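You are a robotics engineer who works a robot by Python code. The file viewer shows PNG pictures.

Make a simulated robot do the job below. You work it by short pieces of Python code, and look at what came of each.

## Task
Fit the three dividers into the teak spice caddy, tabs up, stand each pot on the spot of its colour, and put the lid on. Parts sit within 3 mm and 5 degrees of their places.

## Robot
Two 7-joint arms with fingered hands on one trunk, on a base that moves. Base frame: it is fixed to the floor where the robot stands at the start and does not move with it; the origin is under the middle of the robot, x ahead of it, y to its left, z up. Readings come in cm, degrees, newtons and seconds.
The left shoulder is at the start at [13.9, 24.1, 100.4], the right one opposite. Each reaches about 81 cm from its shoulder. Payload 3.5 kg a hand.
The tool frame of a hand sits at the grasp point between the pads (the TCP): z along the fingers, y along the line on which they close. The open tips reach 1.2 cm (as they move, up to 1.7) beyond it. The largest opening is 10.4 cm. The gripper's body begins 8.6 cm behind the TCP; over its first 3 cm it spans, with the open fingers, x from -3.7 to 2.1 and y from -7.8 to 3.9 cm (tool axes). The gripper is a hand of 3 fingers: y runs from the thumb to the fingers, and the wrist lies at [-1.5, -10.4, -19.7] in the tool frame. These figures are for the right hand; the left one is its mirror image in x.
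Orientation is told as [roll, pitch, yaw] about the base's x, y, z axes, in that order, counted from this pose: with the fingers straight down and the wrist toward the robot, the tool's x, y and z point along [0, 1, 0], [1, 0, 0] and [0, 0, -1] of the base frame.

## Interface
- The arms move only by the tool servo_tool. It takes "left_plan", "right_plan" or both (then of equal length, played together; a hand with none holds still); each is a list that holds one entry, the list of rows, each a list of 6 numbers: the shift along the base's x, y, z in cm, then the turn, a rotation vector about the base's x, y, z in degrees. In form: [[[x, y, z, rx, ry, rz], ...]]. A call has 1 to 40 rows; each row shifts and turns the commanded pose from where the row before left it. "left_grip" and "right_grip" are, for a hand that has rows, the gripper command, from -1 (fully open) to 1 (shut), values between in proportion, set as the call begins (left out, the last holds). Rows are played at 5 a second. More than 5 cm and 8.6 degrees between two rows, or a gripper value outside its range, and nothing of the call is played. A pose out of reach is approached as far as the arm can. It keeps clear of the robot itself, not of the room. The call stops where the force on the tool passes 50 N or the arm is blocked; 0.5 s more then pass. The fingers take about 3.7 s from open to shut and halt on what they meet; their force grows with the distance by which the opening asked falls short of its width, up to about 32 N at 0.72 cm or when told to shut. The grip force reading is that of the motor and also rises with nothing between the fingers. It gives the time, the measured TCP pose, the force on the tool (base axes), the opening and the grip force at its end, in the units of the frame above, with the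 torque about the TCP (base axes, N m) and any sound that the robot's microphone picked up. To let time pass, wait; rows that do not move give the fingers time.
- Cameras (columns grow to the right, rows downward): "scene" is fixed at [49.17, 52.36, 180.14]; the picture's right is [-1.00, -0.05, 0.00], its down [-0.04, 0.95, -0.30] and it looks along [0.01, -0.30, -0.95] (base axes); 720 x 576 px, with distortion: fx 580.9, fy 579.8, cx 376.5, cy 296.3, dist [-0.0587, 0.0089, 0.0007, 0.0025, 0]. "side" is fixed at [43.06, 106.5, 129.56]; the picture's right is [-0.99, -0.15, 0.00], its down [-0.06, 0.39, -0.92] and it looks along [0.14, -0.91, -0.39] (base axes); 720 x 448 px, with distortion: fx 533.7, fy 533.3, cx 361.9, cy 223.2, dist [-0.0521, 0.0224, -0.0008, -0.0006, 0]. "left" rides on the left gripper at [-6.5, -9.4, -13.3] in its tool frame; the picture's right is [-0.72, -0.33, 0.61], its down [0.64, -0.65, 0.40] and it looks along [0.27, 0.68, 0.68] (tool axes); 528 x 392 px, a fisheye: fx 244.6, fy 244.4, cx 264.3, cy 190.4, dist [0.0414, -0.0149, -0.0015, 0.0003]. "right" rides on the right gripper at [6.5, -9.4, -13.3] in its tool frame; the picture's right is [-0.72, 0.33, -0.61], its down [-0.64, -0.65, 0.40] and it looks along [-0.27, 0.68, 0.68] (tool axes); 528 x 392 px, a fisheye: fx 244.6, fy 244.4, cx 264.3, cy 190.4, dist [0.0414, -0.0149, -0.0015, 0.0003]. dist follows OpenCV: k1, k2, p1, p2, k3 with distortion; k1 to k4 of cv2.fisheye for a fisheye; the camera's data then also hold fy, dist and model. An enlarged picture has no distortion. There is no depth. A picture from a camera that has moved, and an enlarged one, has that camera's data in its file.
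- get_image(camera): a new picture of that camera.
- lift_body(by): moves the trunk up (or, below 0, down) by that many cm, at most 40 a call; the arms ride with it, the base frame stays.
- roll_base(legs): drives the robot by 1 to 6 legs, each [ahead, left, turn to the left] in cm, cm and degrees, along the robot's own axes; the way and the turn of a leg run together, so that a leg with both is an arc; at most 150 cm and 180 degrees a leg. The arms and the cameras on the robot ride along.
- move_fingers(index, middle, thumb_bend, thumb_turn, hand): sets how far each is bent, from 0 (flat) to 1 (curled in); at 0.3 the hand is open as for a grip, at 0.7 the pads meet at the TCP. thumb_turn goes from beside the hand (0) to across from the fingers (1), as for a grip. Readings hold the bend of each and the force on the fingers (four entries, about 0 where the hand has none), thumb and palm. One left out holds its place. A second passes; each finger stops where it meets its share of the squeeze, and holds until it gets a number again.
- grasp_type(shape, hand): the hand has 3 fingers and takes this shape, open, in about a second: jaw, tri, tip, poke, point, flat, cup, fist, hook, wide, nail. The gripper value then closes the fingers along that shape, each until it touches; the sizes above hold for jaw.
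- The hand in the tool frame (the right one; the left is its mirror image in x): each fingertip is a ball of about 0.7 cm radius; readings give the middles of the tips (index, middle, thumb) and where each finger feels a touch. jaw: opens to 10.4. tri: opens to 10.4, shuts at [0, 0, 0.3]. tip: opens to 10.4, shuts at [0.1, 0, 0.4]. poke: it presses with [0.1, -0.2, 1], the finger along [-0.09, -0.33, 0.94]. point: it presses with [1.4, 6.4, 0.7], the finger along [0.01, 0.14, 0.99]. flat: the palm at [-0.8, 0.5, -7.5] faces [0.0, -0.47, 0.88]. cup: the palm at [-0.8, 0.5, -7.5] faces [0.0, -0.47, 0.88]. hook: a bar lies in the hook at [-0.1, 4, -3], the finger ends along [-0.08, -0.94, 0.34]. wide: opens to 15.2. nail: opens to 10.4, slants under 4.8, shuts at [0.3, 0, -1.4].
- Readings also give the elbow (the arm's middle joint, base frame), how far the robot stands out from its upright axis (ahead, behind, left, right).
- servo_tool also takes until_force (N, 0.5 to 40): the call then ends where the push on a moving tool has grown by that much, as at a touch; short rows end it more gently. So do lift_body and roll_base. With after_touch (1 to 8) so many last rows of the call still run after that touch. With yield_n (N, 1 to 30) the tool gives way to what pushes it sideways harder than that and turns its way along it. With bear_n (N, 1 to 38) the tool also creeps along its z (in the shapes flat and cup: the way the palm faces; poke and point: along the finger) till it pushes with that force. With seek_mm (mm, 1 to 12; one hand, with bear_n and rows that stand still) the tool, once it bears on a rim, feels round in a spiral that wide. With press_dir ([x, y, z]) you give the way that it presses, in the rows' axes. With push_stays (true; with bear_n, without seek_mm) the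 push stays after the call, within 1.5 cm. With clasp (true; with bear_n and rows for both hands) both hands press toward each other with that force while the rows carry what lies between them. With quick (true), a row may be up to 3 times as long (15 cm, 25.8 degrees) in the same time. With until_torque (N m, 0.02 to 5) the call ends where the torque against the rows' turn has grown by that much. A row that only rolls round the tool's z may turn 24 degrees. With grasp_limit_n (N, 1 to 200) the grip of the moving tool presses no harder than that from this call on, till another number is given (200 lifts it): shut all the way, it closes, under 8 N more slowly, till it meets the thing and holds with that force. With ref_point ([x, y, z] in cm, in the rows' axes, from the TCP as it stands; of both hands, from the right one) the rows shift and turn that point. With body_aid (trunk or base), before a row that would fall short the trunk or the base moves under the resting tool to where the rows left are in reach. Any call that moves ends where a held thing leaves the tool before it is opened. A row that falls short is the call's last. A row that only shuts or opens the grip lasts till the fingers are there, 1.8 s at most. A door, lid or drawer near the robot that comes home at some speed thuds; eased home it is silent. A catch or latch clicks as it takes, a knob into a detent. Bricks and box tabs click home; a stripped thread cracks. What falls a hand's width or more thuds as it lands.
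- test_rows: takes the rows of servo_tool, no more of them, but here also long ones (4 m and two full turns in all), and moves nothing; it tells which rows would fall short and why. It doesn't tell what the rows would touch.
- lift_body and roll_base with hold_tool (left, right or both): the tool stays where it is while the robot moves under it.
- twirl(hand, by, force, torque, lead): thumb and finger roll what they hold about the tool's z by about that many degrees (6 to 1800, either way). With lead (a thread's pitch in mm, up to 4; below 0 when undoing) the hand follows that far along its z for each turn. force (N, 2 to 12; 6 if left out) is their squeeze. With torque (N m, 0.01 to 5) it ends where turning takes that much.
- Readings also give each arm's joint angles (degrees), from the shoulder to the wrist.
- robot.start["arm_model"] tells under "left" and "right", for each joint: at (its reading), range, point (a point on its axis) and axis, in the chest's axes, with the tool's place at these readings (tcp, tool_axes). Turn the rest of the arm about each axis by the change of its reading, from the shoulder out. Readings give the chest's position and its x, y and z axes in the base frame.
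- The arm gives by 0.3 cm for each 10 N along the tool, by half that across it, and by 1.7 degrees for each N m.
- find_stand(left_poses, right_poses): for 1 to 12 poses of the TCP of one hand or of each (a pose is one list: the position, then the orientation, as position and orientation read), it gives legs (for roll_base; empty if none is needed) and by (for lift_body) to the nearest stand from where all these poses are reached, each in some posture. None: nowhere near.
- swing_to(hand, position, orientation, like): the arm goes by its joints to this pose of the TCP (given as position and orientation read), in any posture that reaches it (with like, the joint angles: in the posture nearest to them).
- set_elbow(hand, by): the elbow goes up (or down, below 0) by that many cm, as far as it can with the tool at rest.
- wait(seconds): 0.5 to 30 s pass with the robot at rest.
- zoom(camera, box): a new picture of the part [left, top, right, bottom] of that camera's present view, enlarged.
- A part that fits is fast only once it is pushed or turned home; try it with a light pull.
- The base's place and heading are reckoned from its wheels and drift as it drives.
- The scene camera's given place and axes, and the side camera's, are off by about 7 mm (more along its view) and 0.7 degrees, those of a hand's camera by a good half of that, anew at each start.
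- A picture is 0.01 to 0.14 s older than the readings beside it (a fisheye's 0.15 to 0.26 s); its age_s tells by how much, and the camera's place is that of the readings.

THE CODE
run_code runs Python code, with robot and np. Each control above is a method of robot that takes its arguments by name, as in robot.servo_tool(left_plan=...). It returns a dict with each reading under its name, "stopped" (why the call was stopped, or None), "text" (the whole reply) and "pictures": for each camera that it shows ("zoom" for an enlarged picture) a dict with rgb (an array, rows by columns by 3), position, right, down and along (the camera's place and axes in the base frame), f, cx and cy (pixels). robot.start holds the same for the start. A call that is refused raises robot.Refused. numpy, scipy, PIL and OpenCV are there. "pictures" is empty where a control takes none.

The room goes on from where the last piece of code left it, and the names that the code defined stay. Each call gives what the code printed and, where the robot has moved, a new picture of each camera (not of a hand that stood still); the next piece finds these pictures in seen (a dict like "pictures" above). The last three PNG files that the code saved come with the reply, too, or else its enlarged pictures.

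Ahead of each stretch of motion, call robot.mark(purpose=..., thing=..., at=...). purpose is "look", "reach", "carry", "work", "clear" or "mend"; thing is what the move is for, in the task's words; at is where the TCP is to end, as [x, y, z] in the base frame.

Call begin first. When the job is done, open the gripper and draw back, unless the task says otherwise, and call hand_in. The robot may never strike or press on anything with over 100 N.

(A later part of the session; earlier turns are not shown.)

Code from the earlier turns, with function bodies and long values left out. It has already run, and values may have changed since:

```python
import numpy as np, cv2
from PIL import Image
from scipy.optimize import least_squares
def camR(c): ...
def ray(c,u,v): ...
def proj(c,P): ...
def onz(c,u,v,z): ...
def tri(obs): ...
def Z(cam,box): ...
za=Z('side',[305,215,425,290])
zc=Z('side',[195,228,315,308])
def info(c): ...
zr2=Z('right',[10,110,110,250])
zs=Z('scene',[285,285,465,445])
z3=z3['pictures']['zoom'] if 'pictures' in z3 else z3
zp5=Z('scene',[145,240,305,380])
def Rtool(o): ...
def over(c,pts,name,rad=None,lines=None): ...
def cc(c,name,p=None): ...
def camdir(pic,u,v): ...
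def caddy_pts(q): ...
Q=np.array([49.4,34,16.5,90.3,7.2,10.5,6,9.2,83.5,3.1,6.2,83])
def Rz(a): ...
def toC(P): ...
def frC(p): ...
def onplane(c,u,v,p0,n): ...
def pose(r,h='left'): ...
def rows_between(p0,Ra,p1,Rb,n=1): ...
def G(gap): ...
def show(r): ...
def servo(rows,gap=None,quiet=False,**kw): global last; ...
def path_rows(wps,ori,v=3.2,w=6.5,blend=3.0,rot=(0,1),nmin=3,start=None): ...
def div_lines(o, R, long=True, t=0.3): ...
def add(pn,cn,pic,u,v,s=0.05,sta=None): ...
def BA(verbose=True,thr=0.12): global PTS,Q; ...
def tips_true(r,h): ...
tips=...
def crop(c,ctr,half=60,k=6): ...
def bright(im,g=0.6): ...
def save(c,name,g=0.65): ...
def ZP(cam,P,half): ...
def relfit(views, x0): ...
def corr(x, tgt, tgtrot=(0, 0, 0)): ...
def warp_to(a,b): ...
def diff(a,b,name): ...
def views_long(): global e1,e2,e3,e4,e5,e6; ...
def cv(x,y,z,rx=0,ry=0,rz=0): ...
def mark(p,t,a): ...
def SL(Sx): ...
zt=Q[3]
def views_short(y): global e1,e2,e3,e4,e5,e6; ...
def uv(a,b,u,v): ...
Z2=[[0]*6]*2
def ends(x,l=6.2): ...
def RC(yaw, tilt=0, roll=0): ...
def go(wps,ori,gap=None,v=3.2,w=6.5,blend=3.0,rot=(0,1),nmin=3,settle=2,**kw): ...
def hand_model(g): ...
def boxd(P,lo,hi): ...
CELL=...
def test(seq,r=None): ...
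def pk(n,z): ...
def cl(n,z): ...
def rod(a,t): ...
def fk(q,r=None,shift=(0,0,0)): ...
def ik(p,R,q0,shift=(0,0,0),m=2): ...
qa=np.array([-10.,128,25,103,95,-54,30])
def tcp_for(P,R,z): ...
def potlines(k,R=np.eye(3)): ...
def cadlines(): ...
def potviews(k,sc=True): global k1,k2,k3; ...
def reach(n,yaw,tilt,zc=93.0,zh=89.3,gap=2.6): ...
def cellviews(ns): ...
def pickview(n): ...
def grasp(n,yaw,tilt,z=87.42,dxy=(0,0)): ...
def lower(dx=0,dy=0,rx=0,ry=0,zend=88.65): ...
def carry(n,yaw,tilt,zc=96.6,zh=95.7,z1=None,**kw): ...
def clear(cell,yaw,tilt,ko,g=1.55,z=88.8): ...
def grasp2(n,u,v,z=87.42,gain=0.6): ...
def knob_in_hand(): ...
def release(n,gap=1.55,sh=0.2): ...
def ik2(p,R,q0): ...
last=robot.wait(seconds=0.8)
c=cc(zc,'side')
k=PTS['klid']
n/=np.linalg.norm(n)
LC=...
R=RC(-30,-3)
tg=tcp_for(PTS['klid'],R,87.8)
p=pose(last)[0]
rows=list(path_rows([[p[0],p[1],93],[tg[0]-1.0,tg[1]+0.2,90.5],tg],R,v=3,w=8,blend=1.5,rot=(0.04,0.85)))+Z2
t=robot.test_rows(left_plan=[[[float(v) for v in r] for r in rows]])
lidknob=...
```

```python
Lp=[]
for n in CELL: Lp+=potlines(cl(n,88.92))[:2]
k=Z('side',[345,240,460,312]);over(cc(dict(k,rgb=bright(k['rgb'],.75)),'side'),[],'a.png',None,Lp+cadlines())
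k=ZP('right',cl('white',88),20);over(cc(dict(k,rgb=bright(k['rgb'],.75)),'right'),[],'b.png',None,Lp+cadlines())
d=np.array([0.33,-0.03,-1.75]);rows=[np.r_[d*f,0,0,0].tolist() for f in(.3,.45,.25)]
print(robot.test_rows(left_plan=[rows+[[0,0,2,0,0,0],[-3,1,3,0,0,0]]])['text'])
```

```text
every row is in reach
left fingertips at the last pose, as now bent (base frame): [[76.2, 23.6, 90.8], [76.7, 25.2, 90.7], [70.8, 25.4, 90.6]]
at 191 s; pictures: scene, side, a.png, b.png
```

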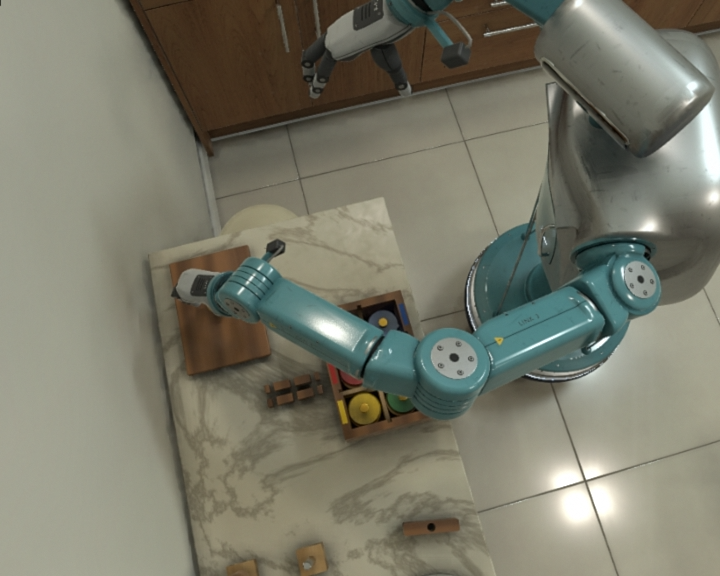

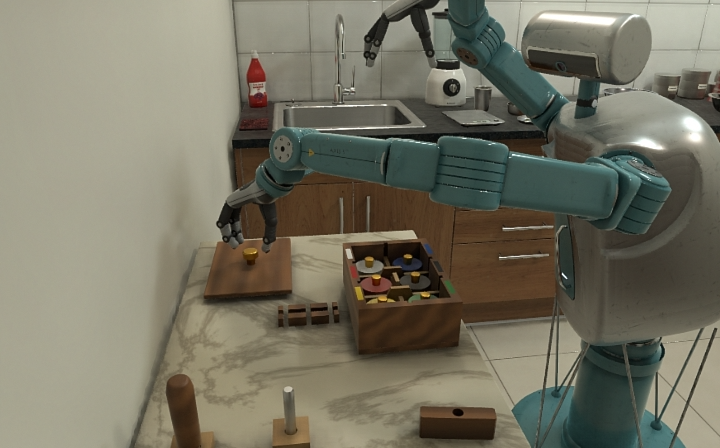

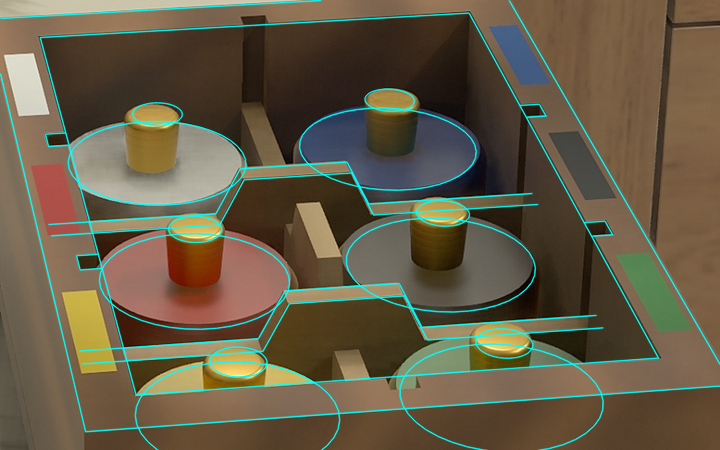

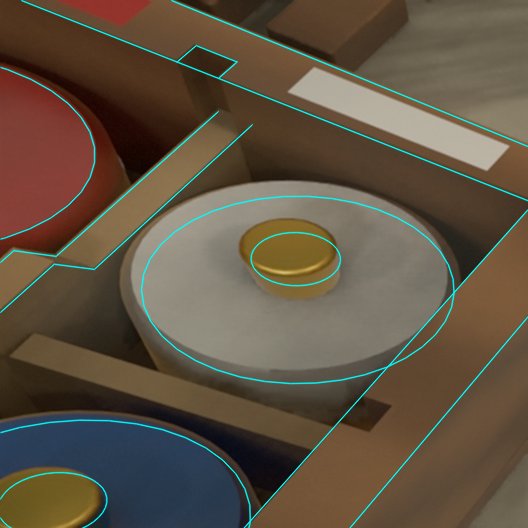

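```python
kr=cc(k,'right');ks=cc(Z('side',[345,240,460,312]),'side')
print('groove refs right',toC(onz(kr,196,46,zt)),toC(onz(kr,237,63,zt)))
print('white top, right',toC(onz(kr,288,245,88.95)),toC(onz(kr,289,275.5,87.5)))
print('white top, side',toC(onz(ks,152,116,88.95)),toC(onz(ks,152.5,163,87.5)))
P,e=tri([(kr,288,245),(ks,152,116)]);print(toC(P),e)
P,e=tri([(kr,289,275.5),(ks,152.5,163)]);print(toC(P),e)
print('spot',toC(onz(cc(zs,'scene'),259,194,Q[8])))
k5=ZP('side',cl('white',88),30);over(cc(dict(k5,rgb=bright(k5['rgb'],.75)),'side'),[],'a.png',None,Lp+cadlines())
k6=ZP('right',frC([0,-6.3,88]),26);over(cc(dict(k6,rgb=bright(k6['rgb'],.6)),'right'),[],'b.png',None,Lp+cadlines());Image.open('b.png').resize((1056,1056),Image.LANCZOS).save('b.png')
```

```text
groove refs right [ 6.46 -2.83 90.  ] [ 6.45 -3.52 90.  ]
white top, right [ 3.37 -6.07 88.95] [ 3.28 -5.97 87.5 ]
white top, side [ 3.31 -6.15 88.95] [ 3.28 -6.23 87.5 ]
[ 3.34 -6.08 88.99] [0.01, 0.01]
[ 3.28 -6.01 87.6 ] [0.03, 0.03]
spot [ 3.17 -6.31 83.41]
at 191 s; pictures: a.png, b.png
```

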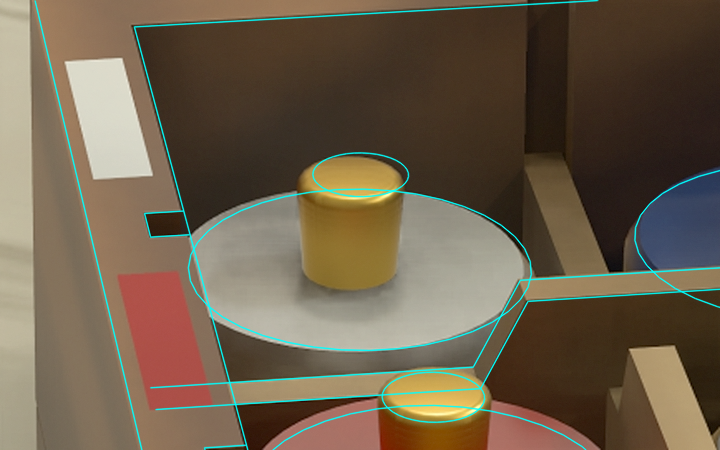

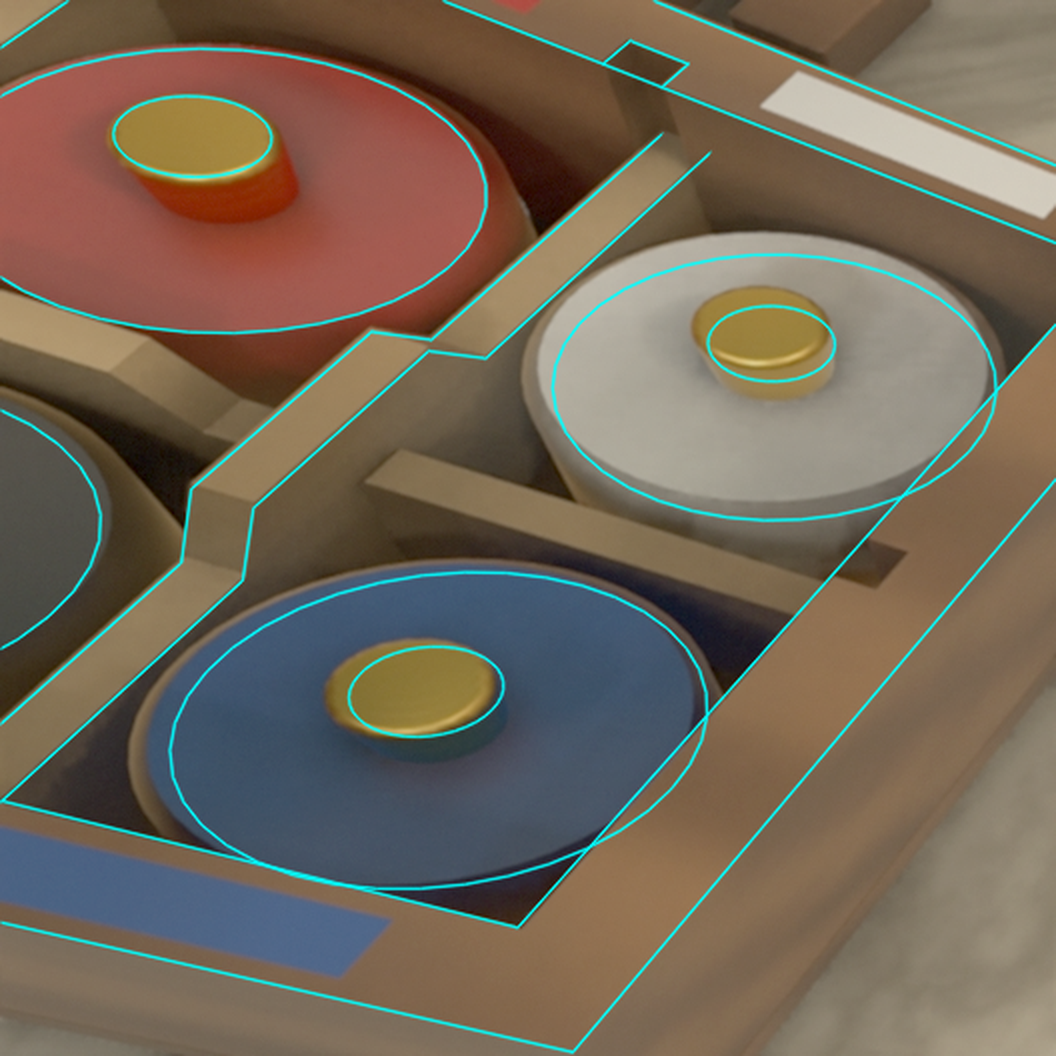

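```python
def tile(pics,name):
    Image.fromarray(np.hstack([bright(cv2.copyMakeBorder(p['rgb'],0,579-p['rgb'].shape[0],0,0,cv2.BORDER_CONSTANT),.7) for p in pics])).save(name)
from scipy.ndimage import map_coordinates, gaussian_filter
def circfit(pic,cam,ctr,z,r0=2.36,arc=None):
    c=cc(pic,cam);im=gaussian_filter(bright(pic['rgb'],.7).astype(float),(1.2,1.2,0));a=np.linspace(0,2*np.pi,180,endpoint=False)
    def score(x,y,r):
        def s(rr):
            q=proj(c,np.array([x+rr*np.cos(a),y+rr*np.sin(a),z+0*a]).T@Rz(Q[2]).T+[Q[0],Q[1],0])
            return np.stack([map_coordinates(im[...,i],[q[:,1],q[:,0]],order=1,mode='nearest') for i in range(3)],1)
        return np.minimum(np.linalg.norm(s(r-.025)-s(r+.025),axis=1),12).mean()
    best=max((score(ctr[0]+dx,ctr[1]+dy,r0),dx,dy) for dx in np.arange(-.15,.33,.02) for dy in np.arange(-.2,.42,.02))
    return np.round(best,2)
def knobmask(pic):
    h=cv2.cvtColor(pic['rgb'],cv2.COLOR_RGB2HSV);return h
for n in ['white','blue','red','black']:
    pr=ZP('right',cl(n,87.5),20) if n in('white','blue','red') else None;ps=ZP('side',cl(n,87.8),30)
    for z in (87.47,87.55):
        print(n,z,'right',circfit(pr,'right',CELL[n],z) if pr else None,'side',circfit(ps,'side',CELL[n],z))
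pb=ZP('scene',cl('blue',87.5),25)
for z in (87.47,87.55): print('blue scene',circfit(pb,'scene',CELL['blue'],z))
for n,(u,v) in dict(white=(259,194),blue=(387,161.5),red=(292.5,321.5)).items(): print('spot',n,circfit(zs,'scene',CELL[n],83.45,2.0),toC(onz(cc(zs,'scene'),u,v,83.45)))
```

```text
white 87.47 right [11.75  0.23  0.28] side [10.12  0.13 -0.04]
white 87.55 right [11.98  0.21  0.26] side [10.45  0.15  0.1 ]
blue 87.47 right [11.51  0.01  0.2 ] side [ 9.18 -0.09 -0.1 ]
blue 87.55 right [11.72 -0.01  0.16] side [ 9.79 -0.07  0.04]
red 87.47 right [11.    0.03  0.02] side [ 8.47 -0.09 -0.2 ]
red 87.55 right [11.39 -0.01 -0.02] side [10.59 -0.03 -0.12]
black 87.47 right None side [ 7.04  0.09 -0.2 ]
black 87.55 right None side [ 9.84  0.07 -0.14]
blue scene [ 7.79 -0.05  0.06]
blue scene [ 7.81 -0.05  0.06]
spot white [12.    0.11 -0.  ] [ 3.17 -6.3  83.45]
spot blue [11.3   0.03 -0.02] [-3.13 -6.3  83.45]
spot red [11.81  0.01 -0.  ] [ 3.12  0.02 83.45]
at 191 s; pictures: 453_zoom.png, 454_zoom.png, 455_zoom.png
```

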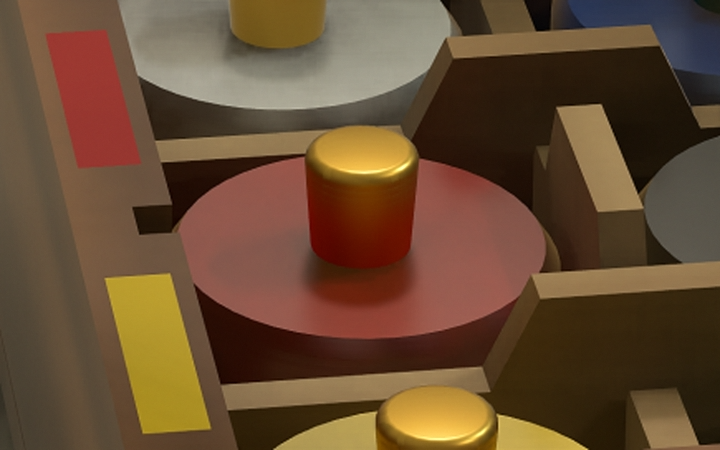

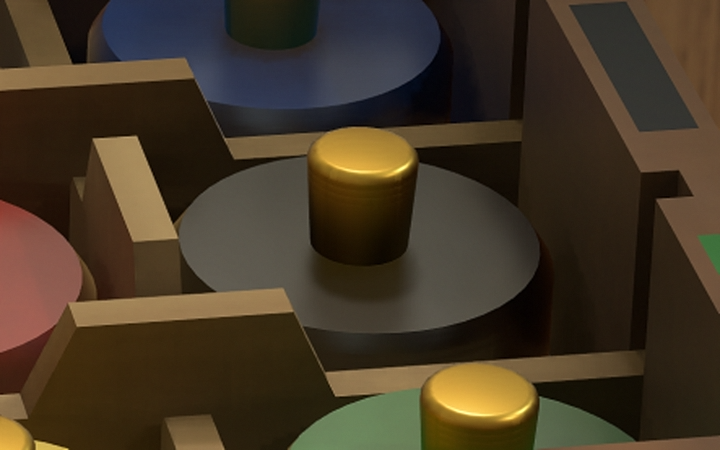

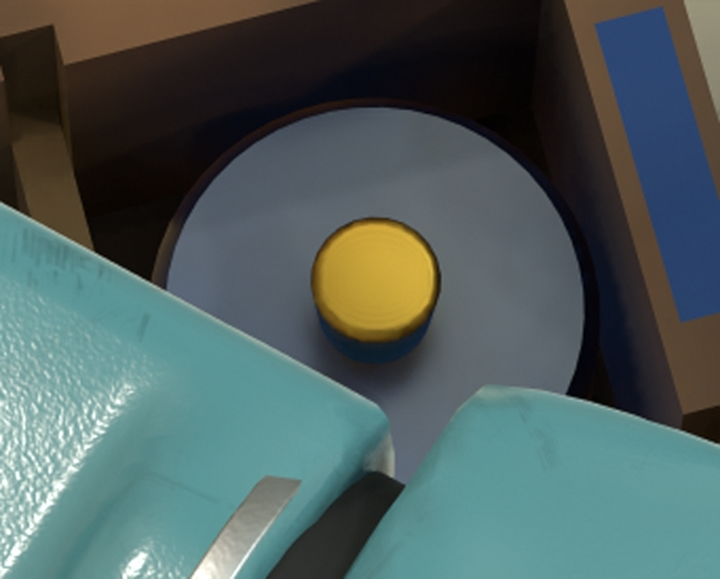

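```python
import os
fs=sorted([f for f in os.listdir('.') if f[0].isdigit()],key=lambda f:int(f.split('_')[0]));print(len(fs),fs[-90:])
im=Image.open(fs[-1]);print(im.info)
```

```text
0 []
Traceback (most recent call last):
  File "code104", line 4, in <module>
    im=Image.open(fs[-1]);print(im.info)
                  ~~^^^^
IndexError: list index out of range
at 191 s; pictures: none, as the robot has not moved
```

```python
pr=ZP('scene',cl('red',87.5),25)
print('red scene',circfit(pr,'scene',CELL['red'],87.55))
for n in ('yellow','green'): print(n,'scene',circfit(ZP('scene',cl(n,87.5),25),'scene',CELL[n],87.55))
over(cc(dict(pr,rgb=bright(pr['rgb'],.6)),'scene'),[],'a.png',None,potlines(cl('red',89.0))[:2])
```

```text
red scene [ 5.63  0.03 -0.  ]
yellow scene [9.65 0.13 0.14]
green scene [ 6.53  0.07 -0.18]
at 191 s; pictures: a.png
```

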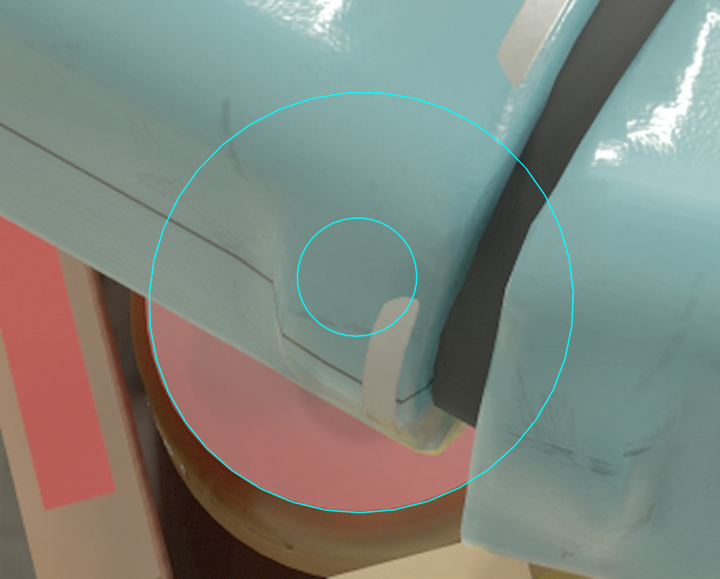

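```python
from scipy.optimize import minimize
def cf2(pic,cam,ctr,z,r0,x0=(0,0),arc=(0,360),fixr=False,sg=1.0):
    c=cc(pic,cam);im=gaussian_filter(bright(pic['rgb'],.8).astype(float),(sg,sg,0));a=np.radians(np.linspace(*arc,120));cx,cy=np.array(ctr)+x0;r=r0
    for it in range(3):
        rr=r+np.linspace(-.13,.13,53);X=cx+np.outer(np.cos(a),rr);Yy=cy+np.outer(np.sin(a),rr)
        q=proj(c,np.c_[X.ravel(),Yy.ravel(),z+0*X.ravel()]@Rz(Q[2]).T+[Q[0],Q[1],0])
        I=np.stack([map_coordinates(im[...,i],[q[:,1],q[:,0]],order=3,mode='nearest') for i in range(3)],1).reshape(len(a),-1,3)
        gm=np.linalg.norm(np.gradient(I,axis=1),axis=2);j=gm.argmax(1);wv=gm.max(1);ok=(j>1)&(j<51)&(wv>0.3*np.median(wv))
        px,py=X[np.arange(len(a)),j][ok],Yy[np.arange(len(a)),j][ok]
        s=least_squares(lambda v:np.hypot(px-v[0],py-v[1])-(r0 if fixr else v[2]),[cx,cy,r],loss='cauchy',f_scale=.015);cx,cy=s.x[:2];r=r0 if fixr else s.x[2]
    return np.round([cx-ctr[0],cy-ctr[1],r,np.median(np.abs(s.fun)),ok.mean()],3).tolist()
zf=83.5
for n in CELL: print('spot scene',n,cf2(zs,'scene',CELL[n],zf,1.98))
print('spot right white',cf2(zr2,'right',CELL['white'],zf,1.98,arc=(-30,170),fixr=True),'red',cf2(zr2,'right',CELL['red'],zf,1.98),'blue',cf2(zr2,'right',CELL['blue'],zf,1.98,arc=(-30,110),fixr=True))
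print('spot side white',cf2(z3,'side',CELL['white'],zf,1.98,arc=(60,300),fixr=True),'blue',cf2(za,'side',CELL['blue'],zf,1.98))
for n,x0 in dict(white=(.2,.22),blue=(0,.15),red=(0,-.03)).items():
    print('pot',n,'right',cf2(ZP('right',cl(n,87.5),20),'right',CELL[n],87.55,2.38,x0,sg=1.5),'side',cf2(ZP('side',cl(n,87.8),30),'side',CELL[n],87.55,2.38,np.array(x0)-[.04,.1]))
for n,x0 in dict(blue=(-.05,.06),yellow=(.1,.12),green=(.07,-.15)).items(): print('pot scene',n,cf2(ZP('scene',cl(n,87.5),25),'scene',CELL[n],87.55,2.38,x0,sg=1.5))
save(pr,'a.png')
```

```text
spot scene white [0.026, 0.01, 2.004, 0.0, 1.0]
spot scene red [0.013, 0.008, 1.992, 0.005, 1.0]
spot scene yellow [0.003, 0.005, 2.001, 0.0, 1.0]
spot scene blue [0.028, -0.01, 1.992, 0.005, 1.0]
spot scene black [0.02, -0.009, 1.989, 0.0, 1.0]
spot scene green [0.006, -0.01, 1.989, 0.005, 1.0]
spot right white [0.046, 0.027, 1.98, 0.005, 1.0] red [-0.01, -0.027, 1.991, 0.01, 1.0] blue [0.03, -0.025, 1.98, 0.005, 1.0]
spot side white [-0.011, 0.051, 1.98, 0.011, 1.0] blue [0.019, 0.07, 1.998, 0.005, 0.867]
pot white right [0.222, 0.264, 2.406, 0.005, 0.992] side [0.152, 0.092, 2.407, 0.005, 0.85]
pot blue right [0.003, 0.224, 2.437, 0.015, 0.925] side [-0.068, 0.033, 2.407, 0.005, 0.825]
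pot red right [0.0, -0.002, 2.41, 0.005, 0.958] side [-0.032, -0.135, 2.408, 0.005, 0.9]
pot scene blue [-0.014, 0.131, 2.398, 0.0, 0.575]
pot scene yellow [0.136, 0.135, 2.402, 0.003, 1.0]
pot scene green [0.047, -0.194, 2.399, 0.0, 0.55]
at 191 s; pictures: a.png
```

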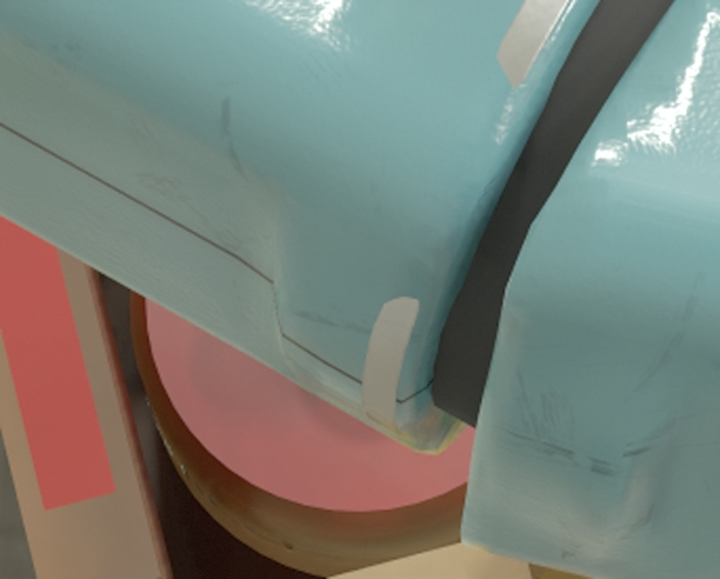

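```python
KO=np.array([0.13,-0.1,0.3]);R=RC(68,1.5);tg=tcp_for(cl('white',0),R,90.6);p=pose(last)[0]
rows=list(path_rows([[p[0]-1,p[1]+0.2,90.5],[tg[0]+7,tg[1]-1.5,93],[tg[0],tg[1],93],tg],R,v=3,w=8,blend=1.5,rot=(0.15,0.93)))+Z2
t=robot.test_rows(left_plan=[[[float(v) for v in r] for r in rows]]);print(t['text'])
if 'every row is in reach' in t['text']:
    mark('mend','white pot',[tg[0],tg[1],88.9]);servo(rows,gap=1.9);print(tg)
    kw=frC([3.15+.19,-6.33+.22,89.0])
    k1=ZP('side',kw,45);over(cc(k1,'side'),tips(last,'left'),'a.png',.7,potlines(kw)[:2])
    k2=Z('left',[230,160,390,320]);over(cc(dict(k2,rgb=bright(k2['rgb'])),'left'),tips(last,'left'),'b.png',.7,potlines(kw)[:2]+cadlines());Image.open('b.png').resize((900,900),Image.LANCZOS).save('b.png')
    p,R=pose(last);print('knob in tool',R.T@(kw-p))
```

```text
every row is in reach
left fingertips at the last pose, as now bent (base frame): [[55.1, 31.4, 90.4], [53.4, 31.6, 90.3], [53.9, 25.8, 90.7]]
t 196.1 stopped: None
  position [54.26, 28.73, 90.75]
  orientation [0.1, 1.3, 84.2]
  wrist_force [-0.3, 0.3, -0.9]
  wrist_torque [-0.04, 0.04, -0.02]
  finger_gap 1.98
  finger_force 0.0
  fingertips [[-0.61, 1.64, 0.43], [1.07, 1.69, 0.42], [-0.1, -1.7, 0.36]]
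  finger forces [0.0, 0.0, 0.0, 0.1, 0.0, 0.1]
  joint angles [-29.0, 143.6, 55.5, 105.8, 97.2, -103.6, 139.7]
  elbow [34.26, 40.27, 116.02]
 + left_mean force [0.14, 0.31, -0.21]
 + right_mean force [-0.03, 0.07, 0.19]
 + left joints allow a turn about the tool's z of [250.0, -20.0]
[53.96 28.66 90.6 ]
knob in tool [0.32 0.11 1.75]
at 196 s; pictures: scene, left, side, a.png, b.png
```

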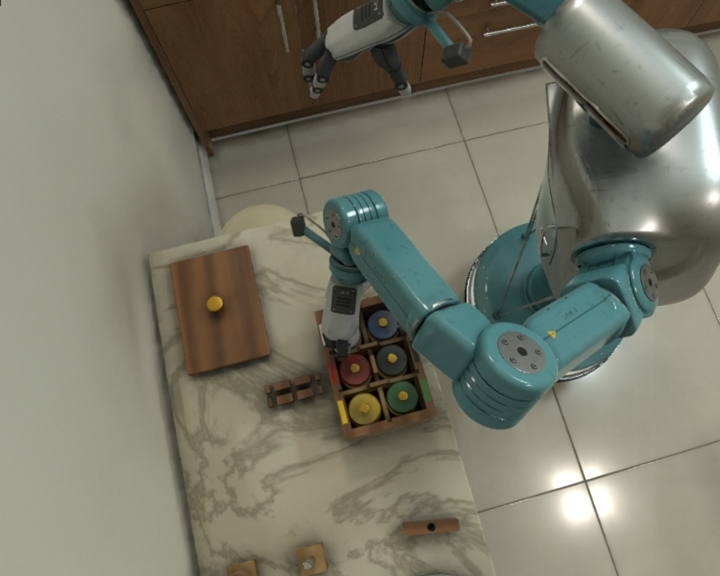

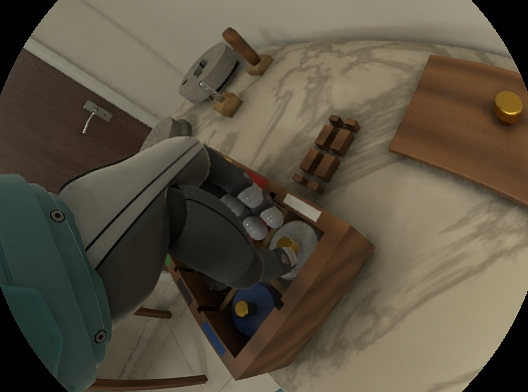

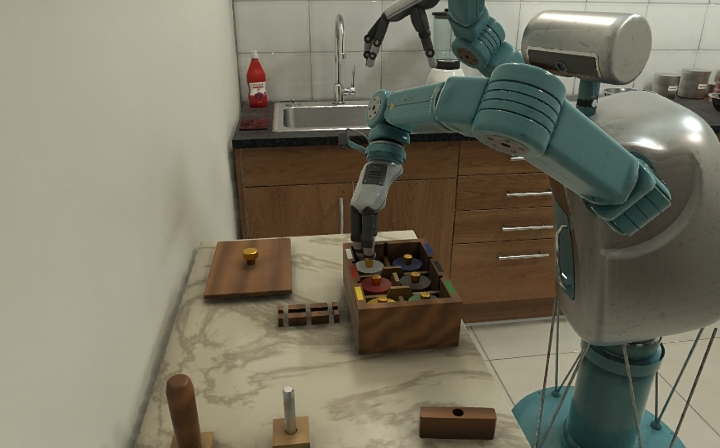

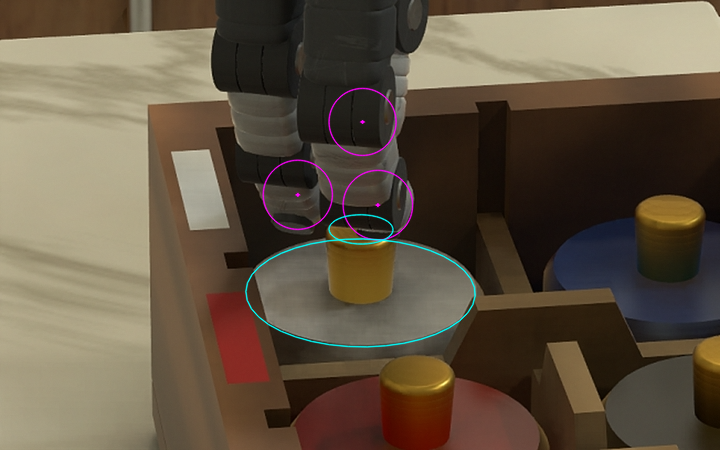

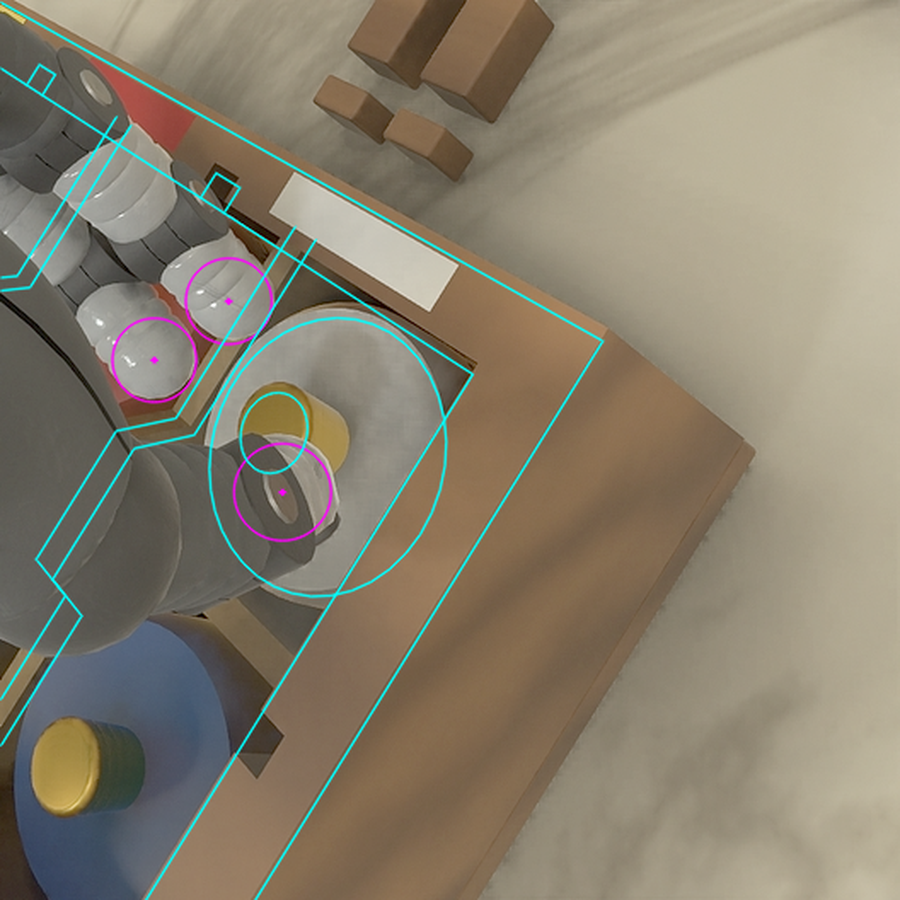

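```python
d=np.array([-0.2,0.02,-1.85])
servo([np.r_[d[:2]*a,d[2]*f,0,0,0] for a,f in((.6,.2),(.4,.3),(0,.3),(0,.2))],until_force=3)
if not last['stopped']: servo([[0]*6]*5,gap=0,grasp_limit_n=8)
def wviews():
    kw=frC([3.17,-6.32,89.05])
    k1=ZP('side',kw,40);over(cc(dict(k1,rgb=bright(k1['rgb'])),'side'),[],'a.png',.7,potlines(kw)[:2])
    k2=Z('left',[230,160,390,320]);over(cc(dict(k2,rgb=bright(k2['rgb'])),'left'),[],'b.png',.7,potlines(kw)[:2]+cadlines());Image.open('b.png').resize((900,900),Image.LANCZOS).save('b.png')
    k3=ZP('right',cl('white',87.5),20);over(cc(dict(k3,rgb=bright(k3['rgb'])),'right'),[],'c.png',.7,potlines(kw)[:2])
    print('side',circfit(k1,'side',CELL['white'],87.66,2.4),'right',circfit(k3,'right',CELL['white'],87.66,2.4))
wviews();print(knob_in_hand())
```

```text
t 197.5 stopped: None
  position [54.09, 28.65, 88.85]
  orientation [0.0, 1.4, 84.4]
  wrist_force [-0.8, 1.9, 1.5]
  wrist_torque [-0.07, 0.04, -0.03]
  finger_gap 1.78
  finger_force 0.0
  fingertips [[-0.61, 1.64, 0.43], [1.07, 1.69, 0.42], [0.0, -1.54, 0.28]]
  finger forces [0.0, 0.0, 0.0, 0.0, 2.1, 0.0]
  joint angles [-30.4, 143.4, 54.4, 107.6, 96.3, -101.7, 142.1]
  elbow [34.65, 40.38, 115.69]
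 + left_touch [None, None, [-0.27, -2.96, -0.81]]
 + left joints allow a turn about the tool's z of [260.0, -30.0]
t 199.9 stopped: None
  position [54.11, 28.64, 88.81]
  orientation [0.0, 1.2, 84.6]
  wrist_force [0.4, -0.7, -0.3]
  wrist_torque [0.02, -0.01, 0.0]
  finger_gap 0.37
  finger_force 7.4
  fingertips [[-0.6, 1.05, 0.53], [1.03, 1.0, 0.39], [-0.04, -1.23, 0.34]]
  finger forces [7.3, 3.4, 0.0, 0.1, 7.8, 0.0]
  joint angles [-30.5, 143.5, 54.3, 107.5, 96.3, -101.8, 142.4]
  elbow [34.57, 39.94, 115.44]
 + left_mean force [-0.16, 0.17, 0.4]
 + left_touch [[-0.3, 0.74, 0.38], [0.64, 0.56, 0.42], [-0.02, -0.58, 0.27]]
 + right_mean force [-0.03, -0.09, 0.04]
 + left joints allow a turn about the tool's z of [260.0, -30.0]
side [7.44 0.03 0.18] right [4.14 0.05 0.14]
[0.12 0.01 0.3 ]
at 200 s; pictures: scene, left, side, a.png, b.png, c.png
```

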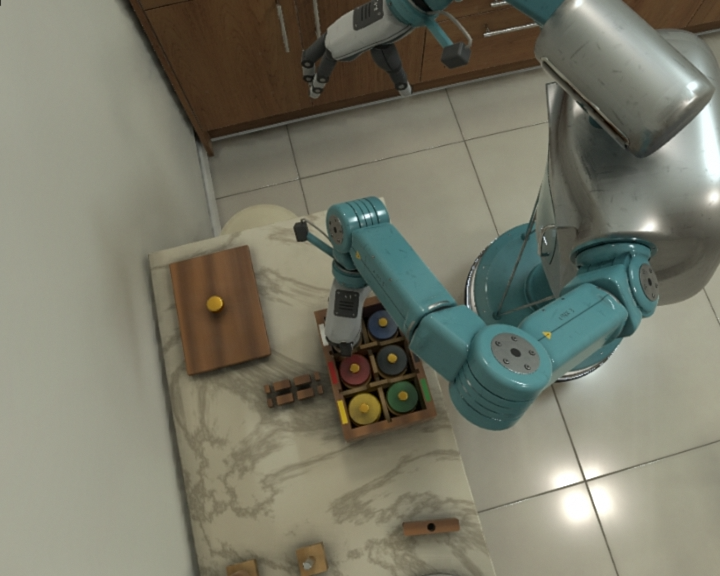

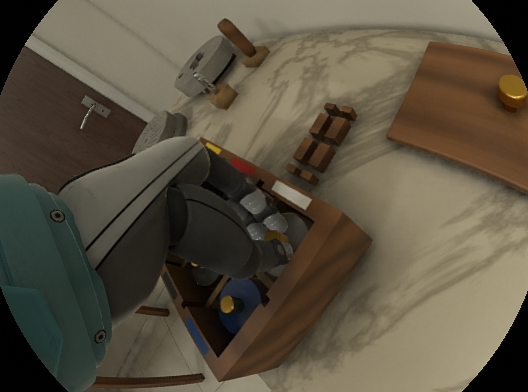

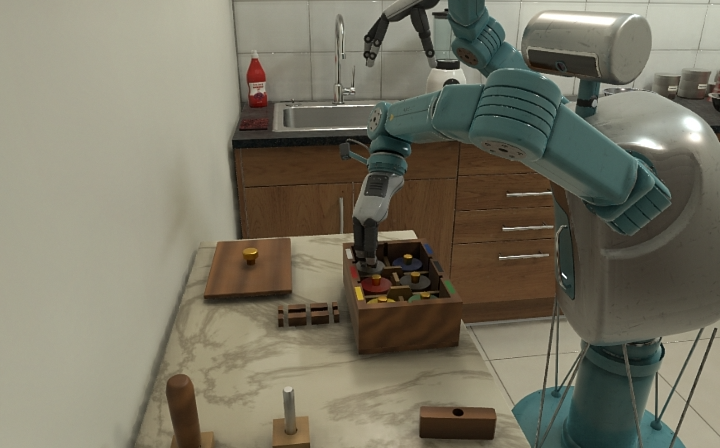

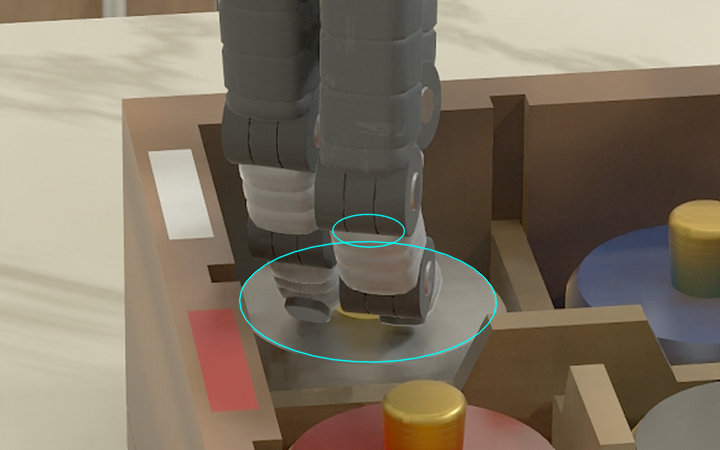

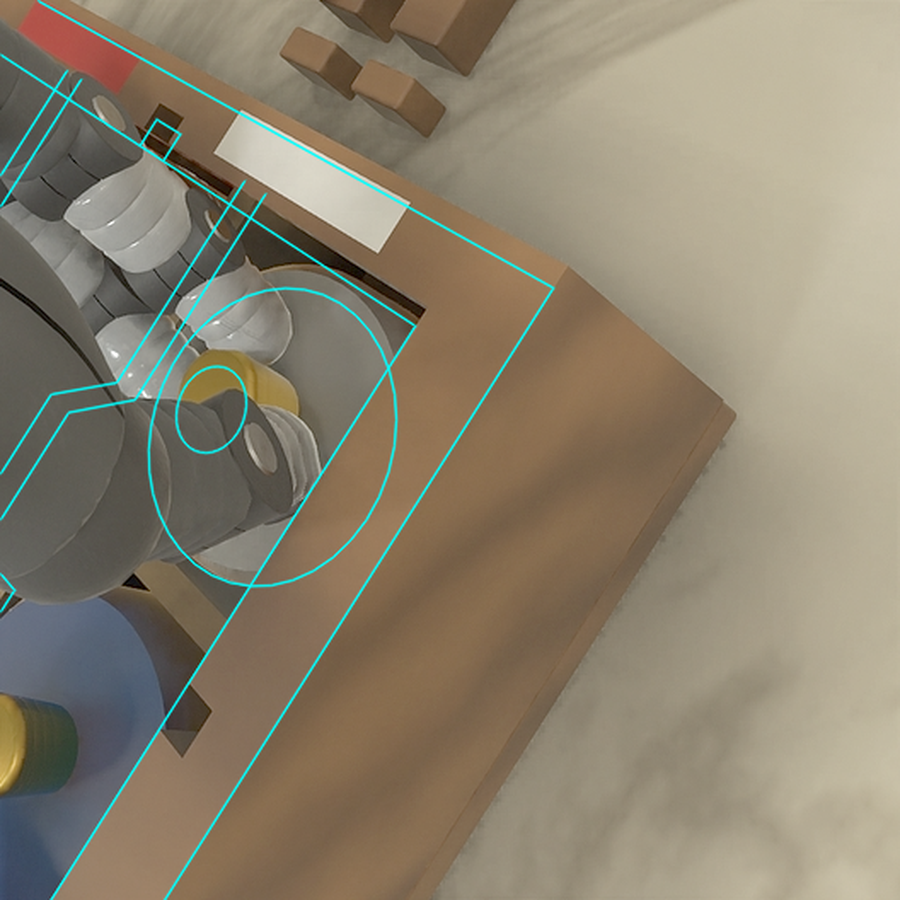

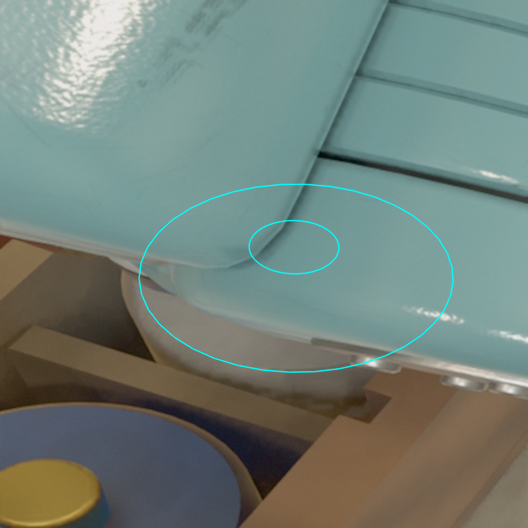

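```python
servo([cv(-0.02,-0.08,0)],quiet=True)
p=pose(last)[0];mark('clear','white pot',[p[0],p[1],91.2])
servo([[0]*6]*4+[[0,0,z,0,0,0] for z in(.3,.8,1.2)]+[[0]*6],gap=1.6)
wviews()
print(cf2(ZP('side',cl('white',87.8),30),'side',CELL['white'],87.66,2.4,(0.05,0.12),sg=1.5))
```

```text
t 203.1 stopped: None
  position [54.1, 28.49, 91.19]
  orientation [0.0, 1.3, 84.6]
  wrist_force [-0.4, 0.1, -0.2]
  wrist_torque [-0.02, 0.01, -0.03]
  finger_gap 1.65
  finger_force 0.0
  fingertips [[-0.55, 1.54, 0.38], [1.15, 1.5, 0.45], [-0.08, -1.69, 0.3]]
  finger forces [0.0, 0.0, 0.0, 0.1, 0.0, 0.1]
  joint angles [-28.2, 144.1, 55.1, 105.9, 98.3, -103.6, 140.3]
  elbow [34.22, 39.96, 116.33]
 + left joints allow a turn about the tool's z of [250.0, -20.0]
side [10.09 -0.01  0.16] right [6.43 0.07 0.12]
[0.024, 0.161, 2.401, 0.005, 0.833]
at 203 s; pictures: scene, left, side, a.png, b.png, c.png
```

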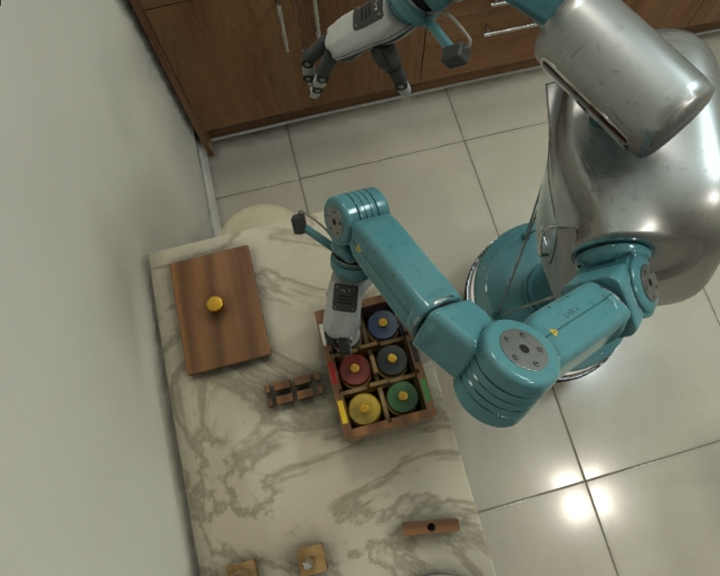

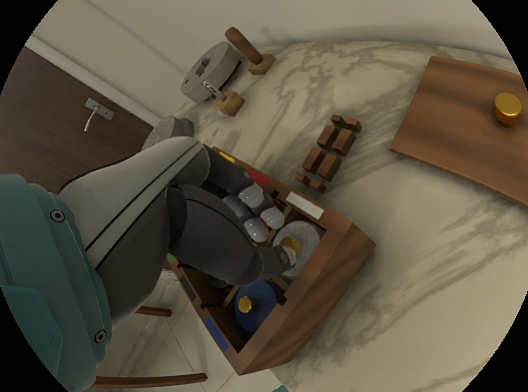

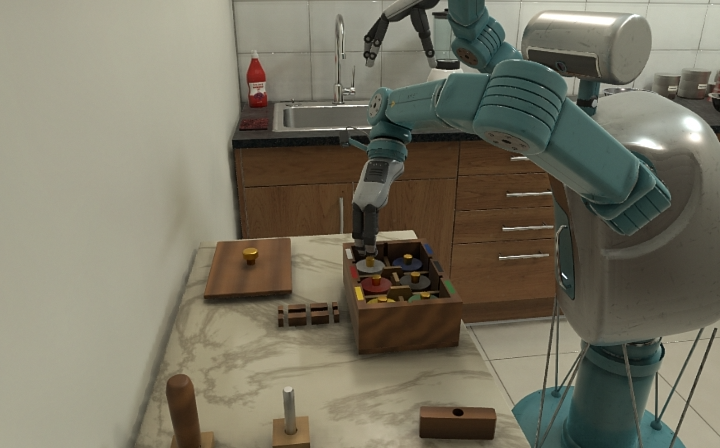

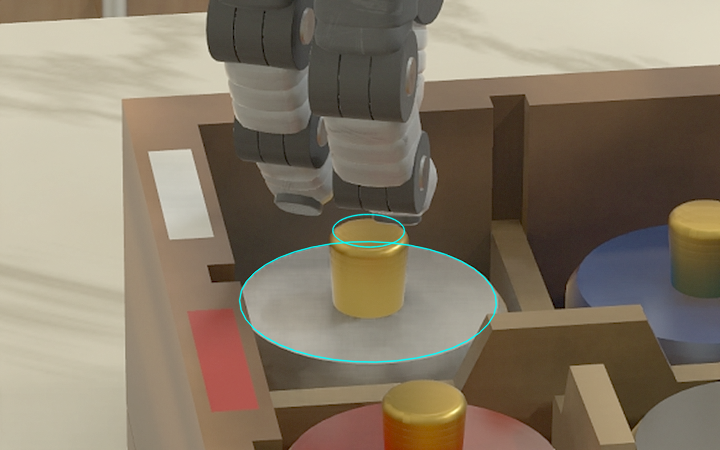

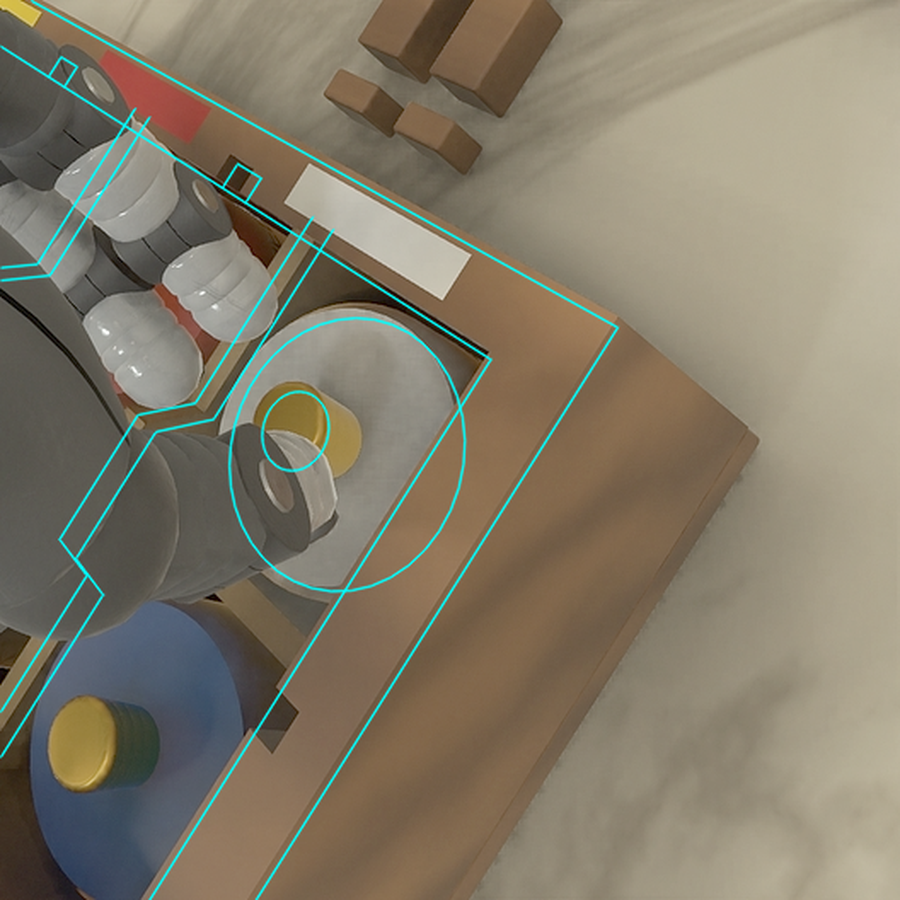

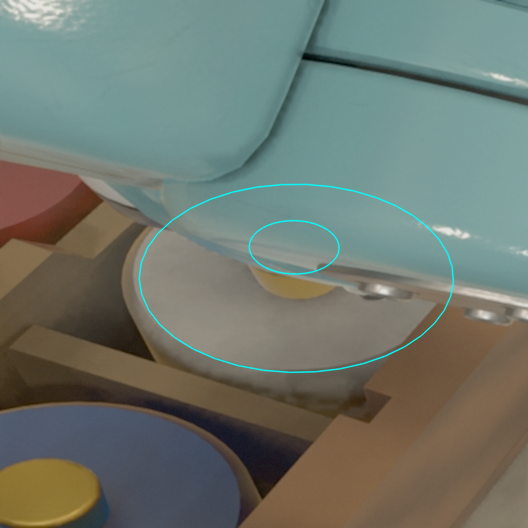

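```python
a=robot.get_image(camera='scene')['pictures']['scene']
b=robot.get_image(camera='side')['pictures']['side']
save(a,'a.png'); save(b,'b.png')
```

```text
at 203 s; pictures: a.png, b.png
```

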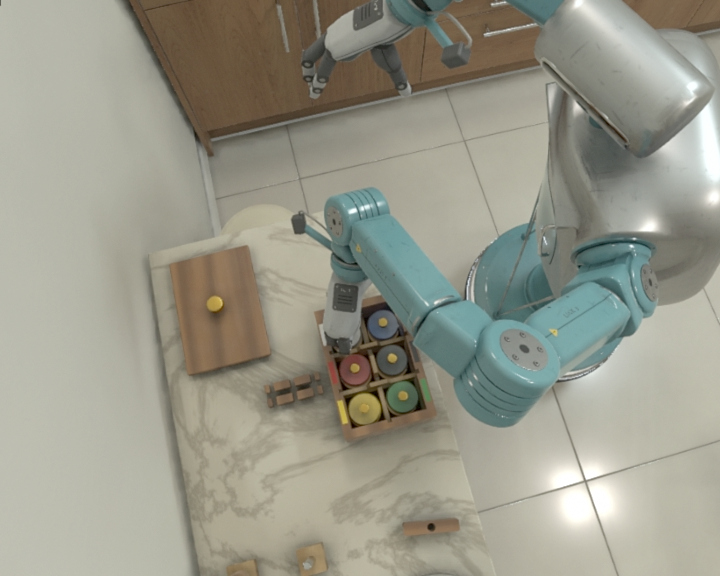

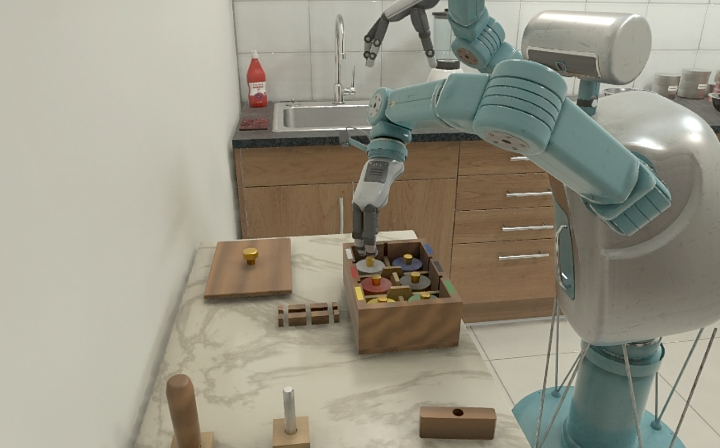

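```python
KO=np.array([0.15,-0.05,0.3]); R=RC(-30,-3); tg=tcp_for(PTS['klid'],R,87.9)
p,_=pose(last)
rows=list(path_rows([[p[0],p[1],93],[tg[0]-1.0,tg[1]+0.2,90.5],tg],R,v=3,w=8,blend=1.5,rot=(0.04,0.85)))+Z2
print(len(rows),tg)
t=robot.test_rows(left_plan=[[[float(x) for x in r] for r in rows]]);print(t['text'])
z=ZP('scene',PTS['klid'],70); over(cc(z,'scene'),[PTS['klid']],'a.png',lines=lidknob(PTS['klid']))
z=ZP('side',PTS['klid'],70); over(cc(z,'side'),[PTS['klid']],'b.png',lines=lidknob(PTS['klid']))
```

```text
24 [76.51 23.76 87.9 ]
every row is in reach
left fingertips at the last pose, as now bent (base frame): [[77.7, 22.9, 87.7], [78.1, 24.6, 87.7], [74.8, 24.2, 87.6]]
at 203 s; pictures: scene, side, a.png, b.png
```

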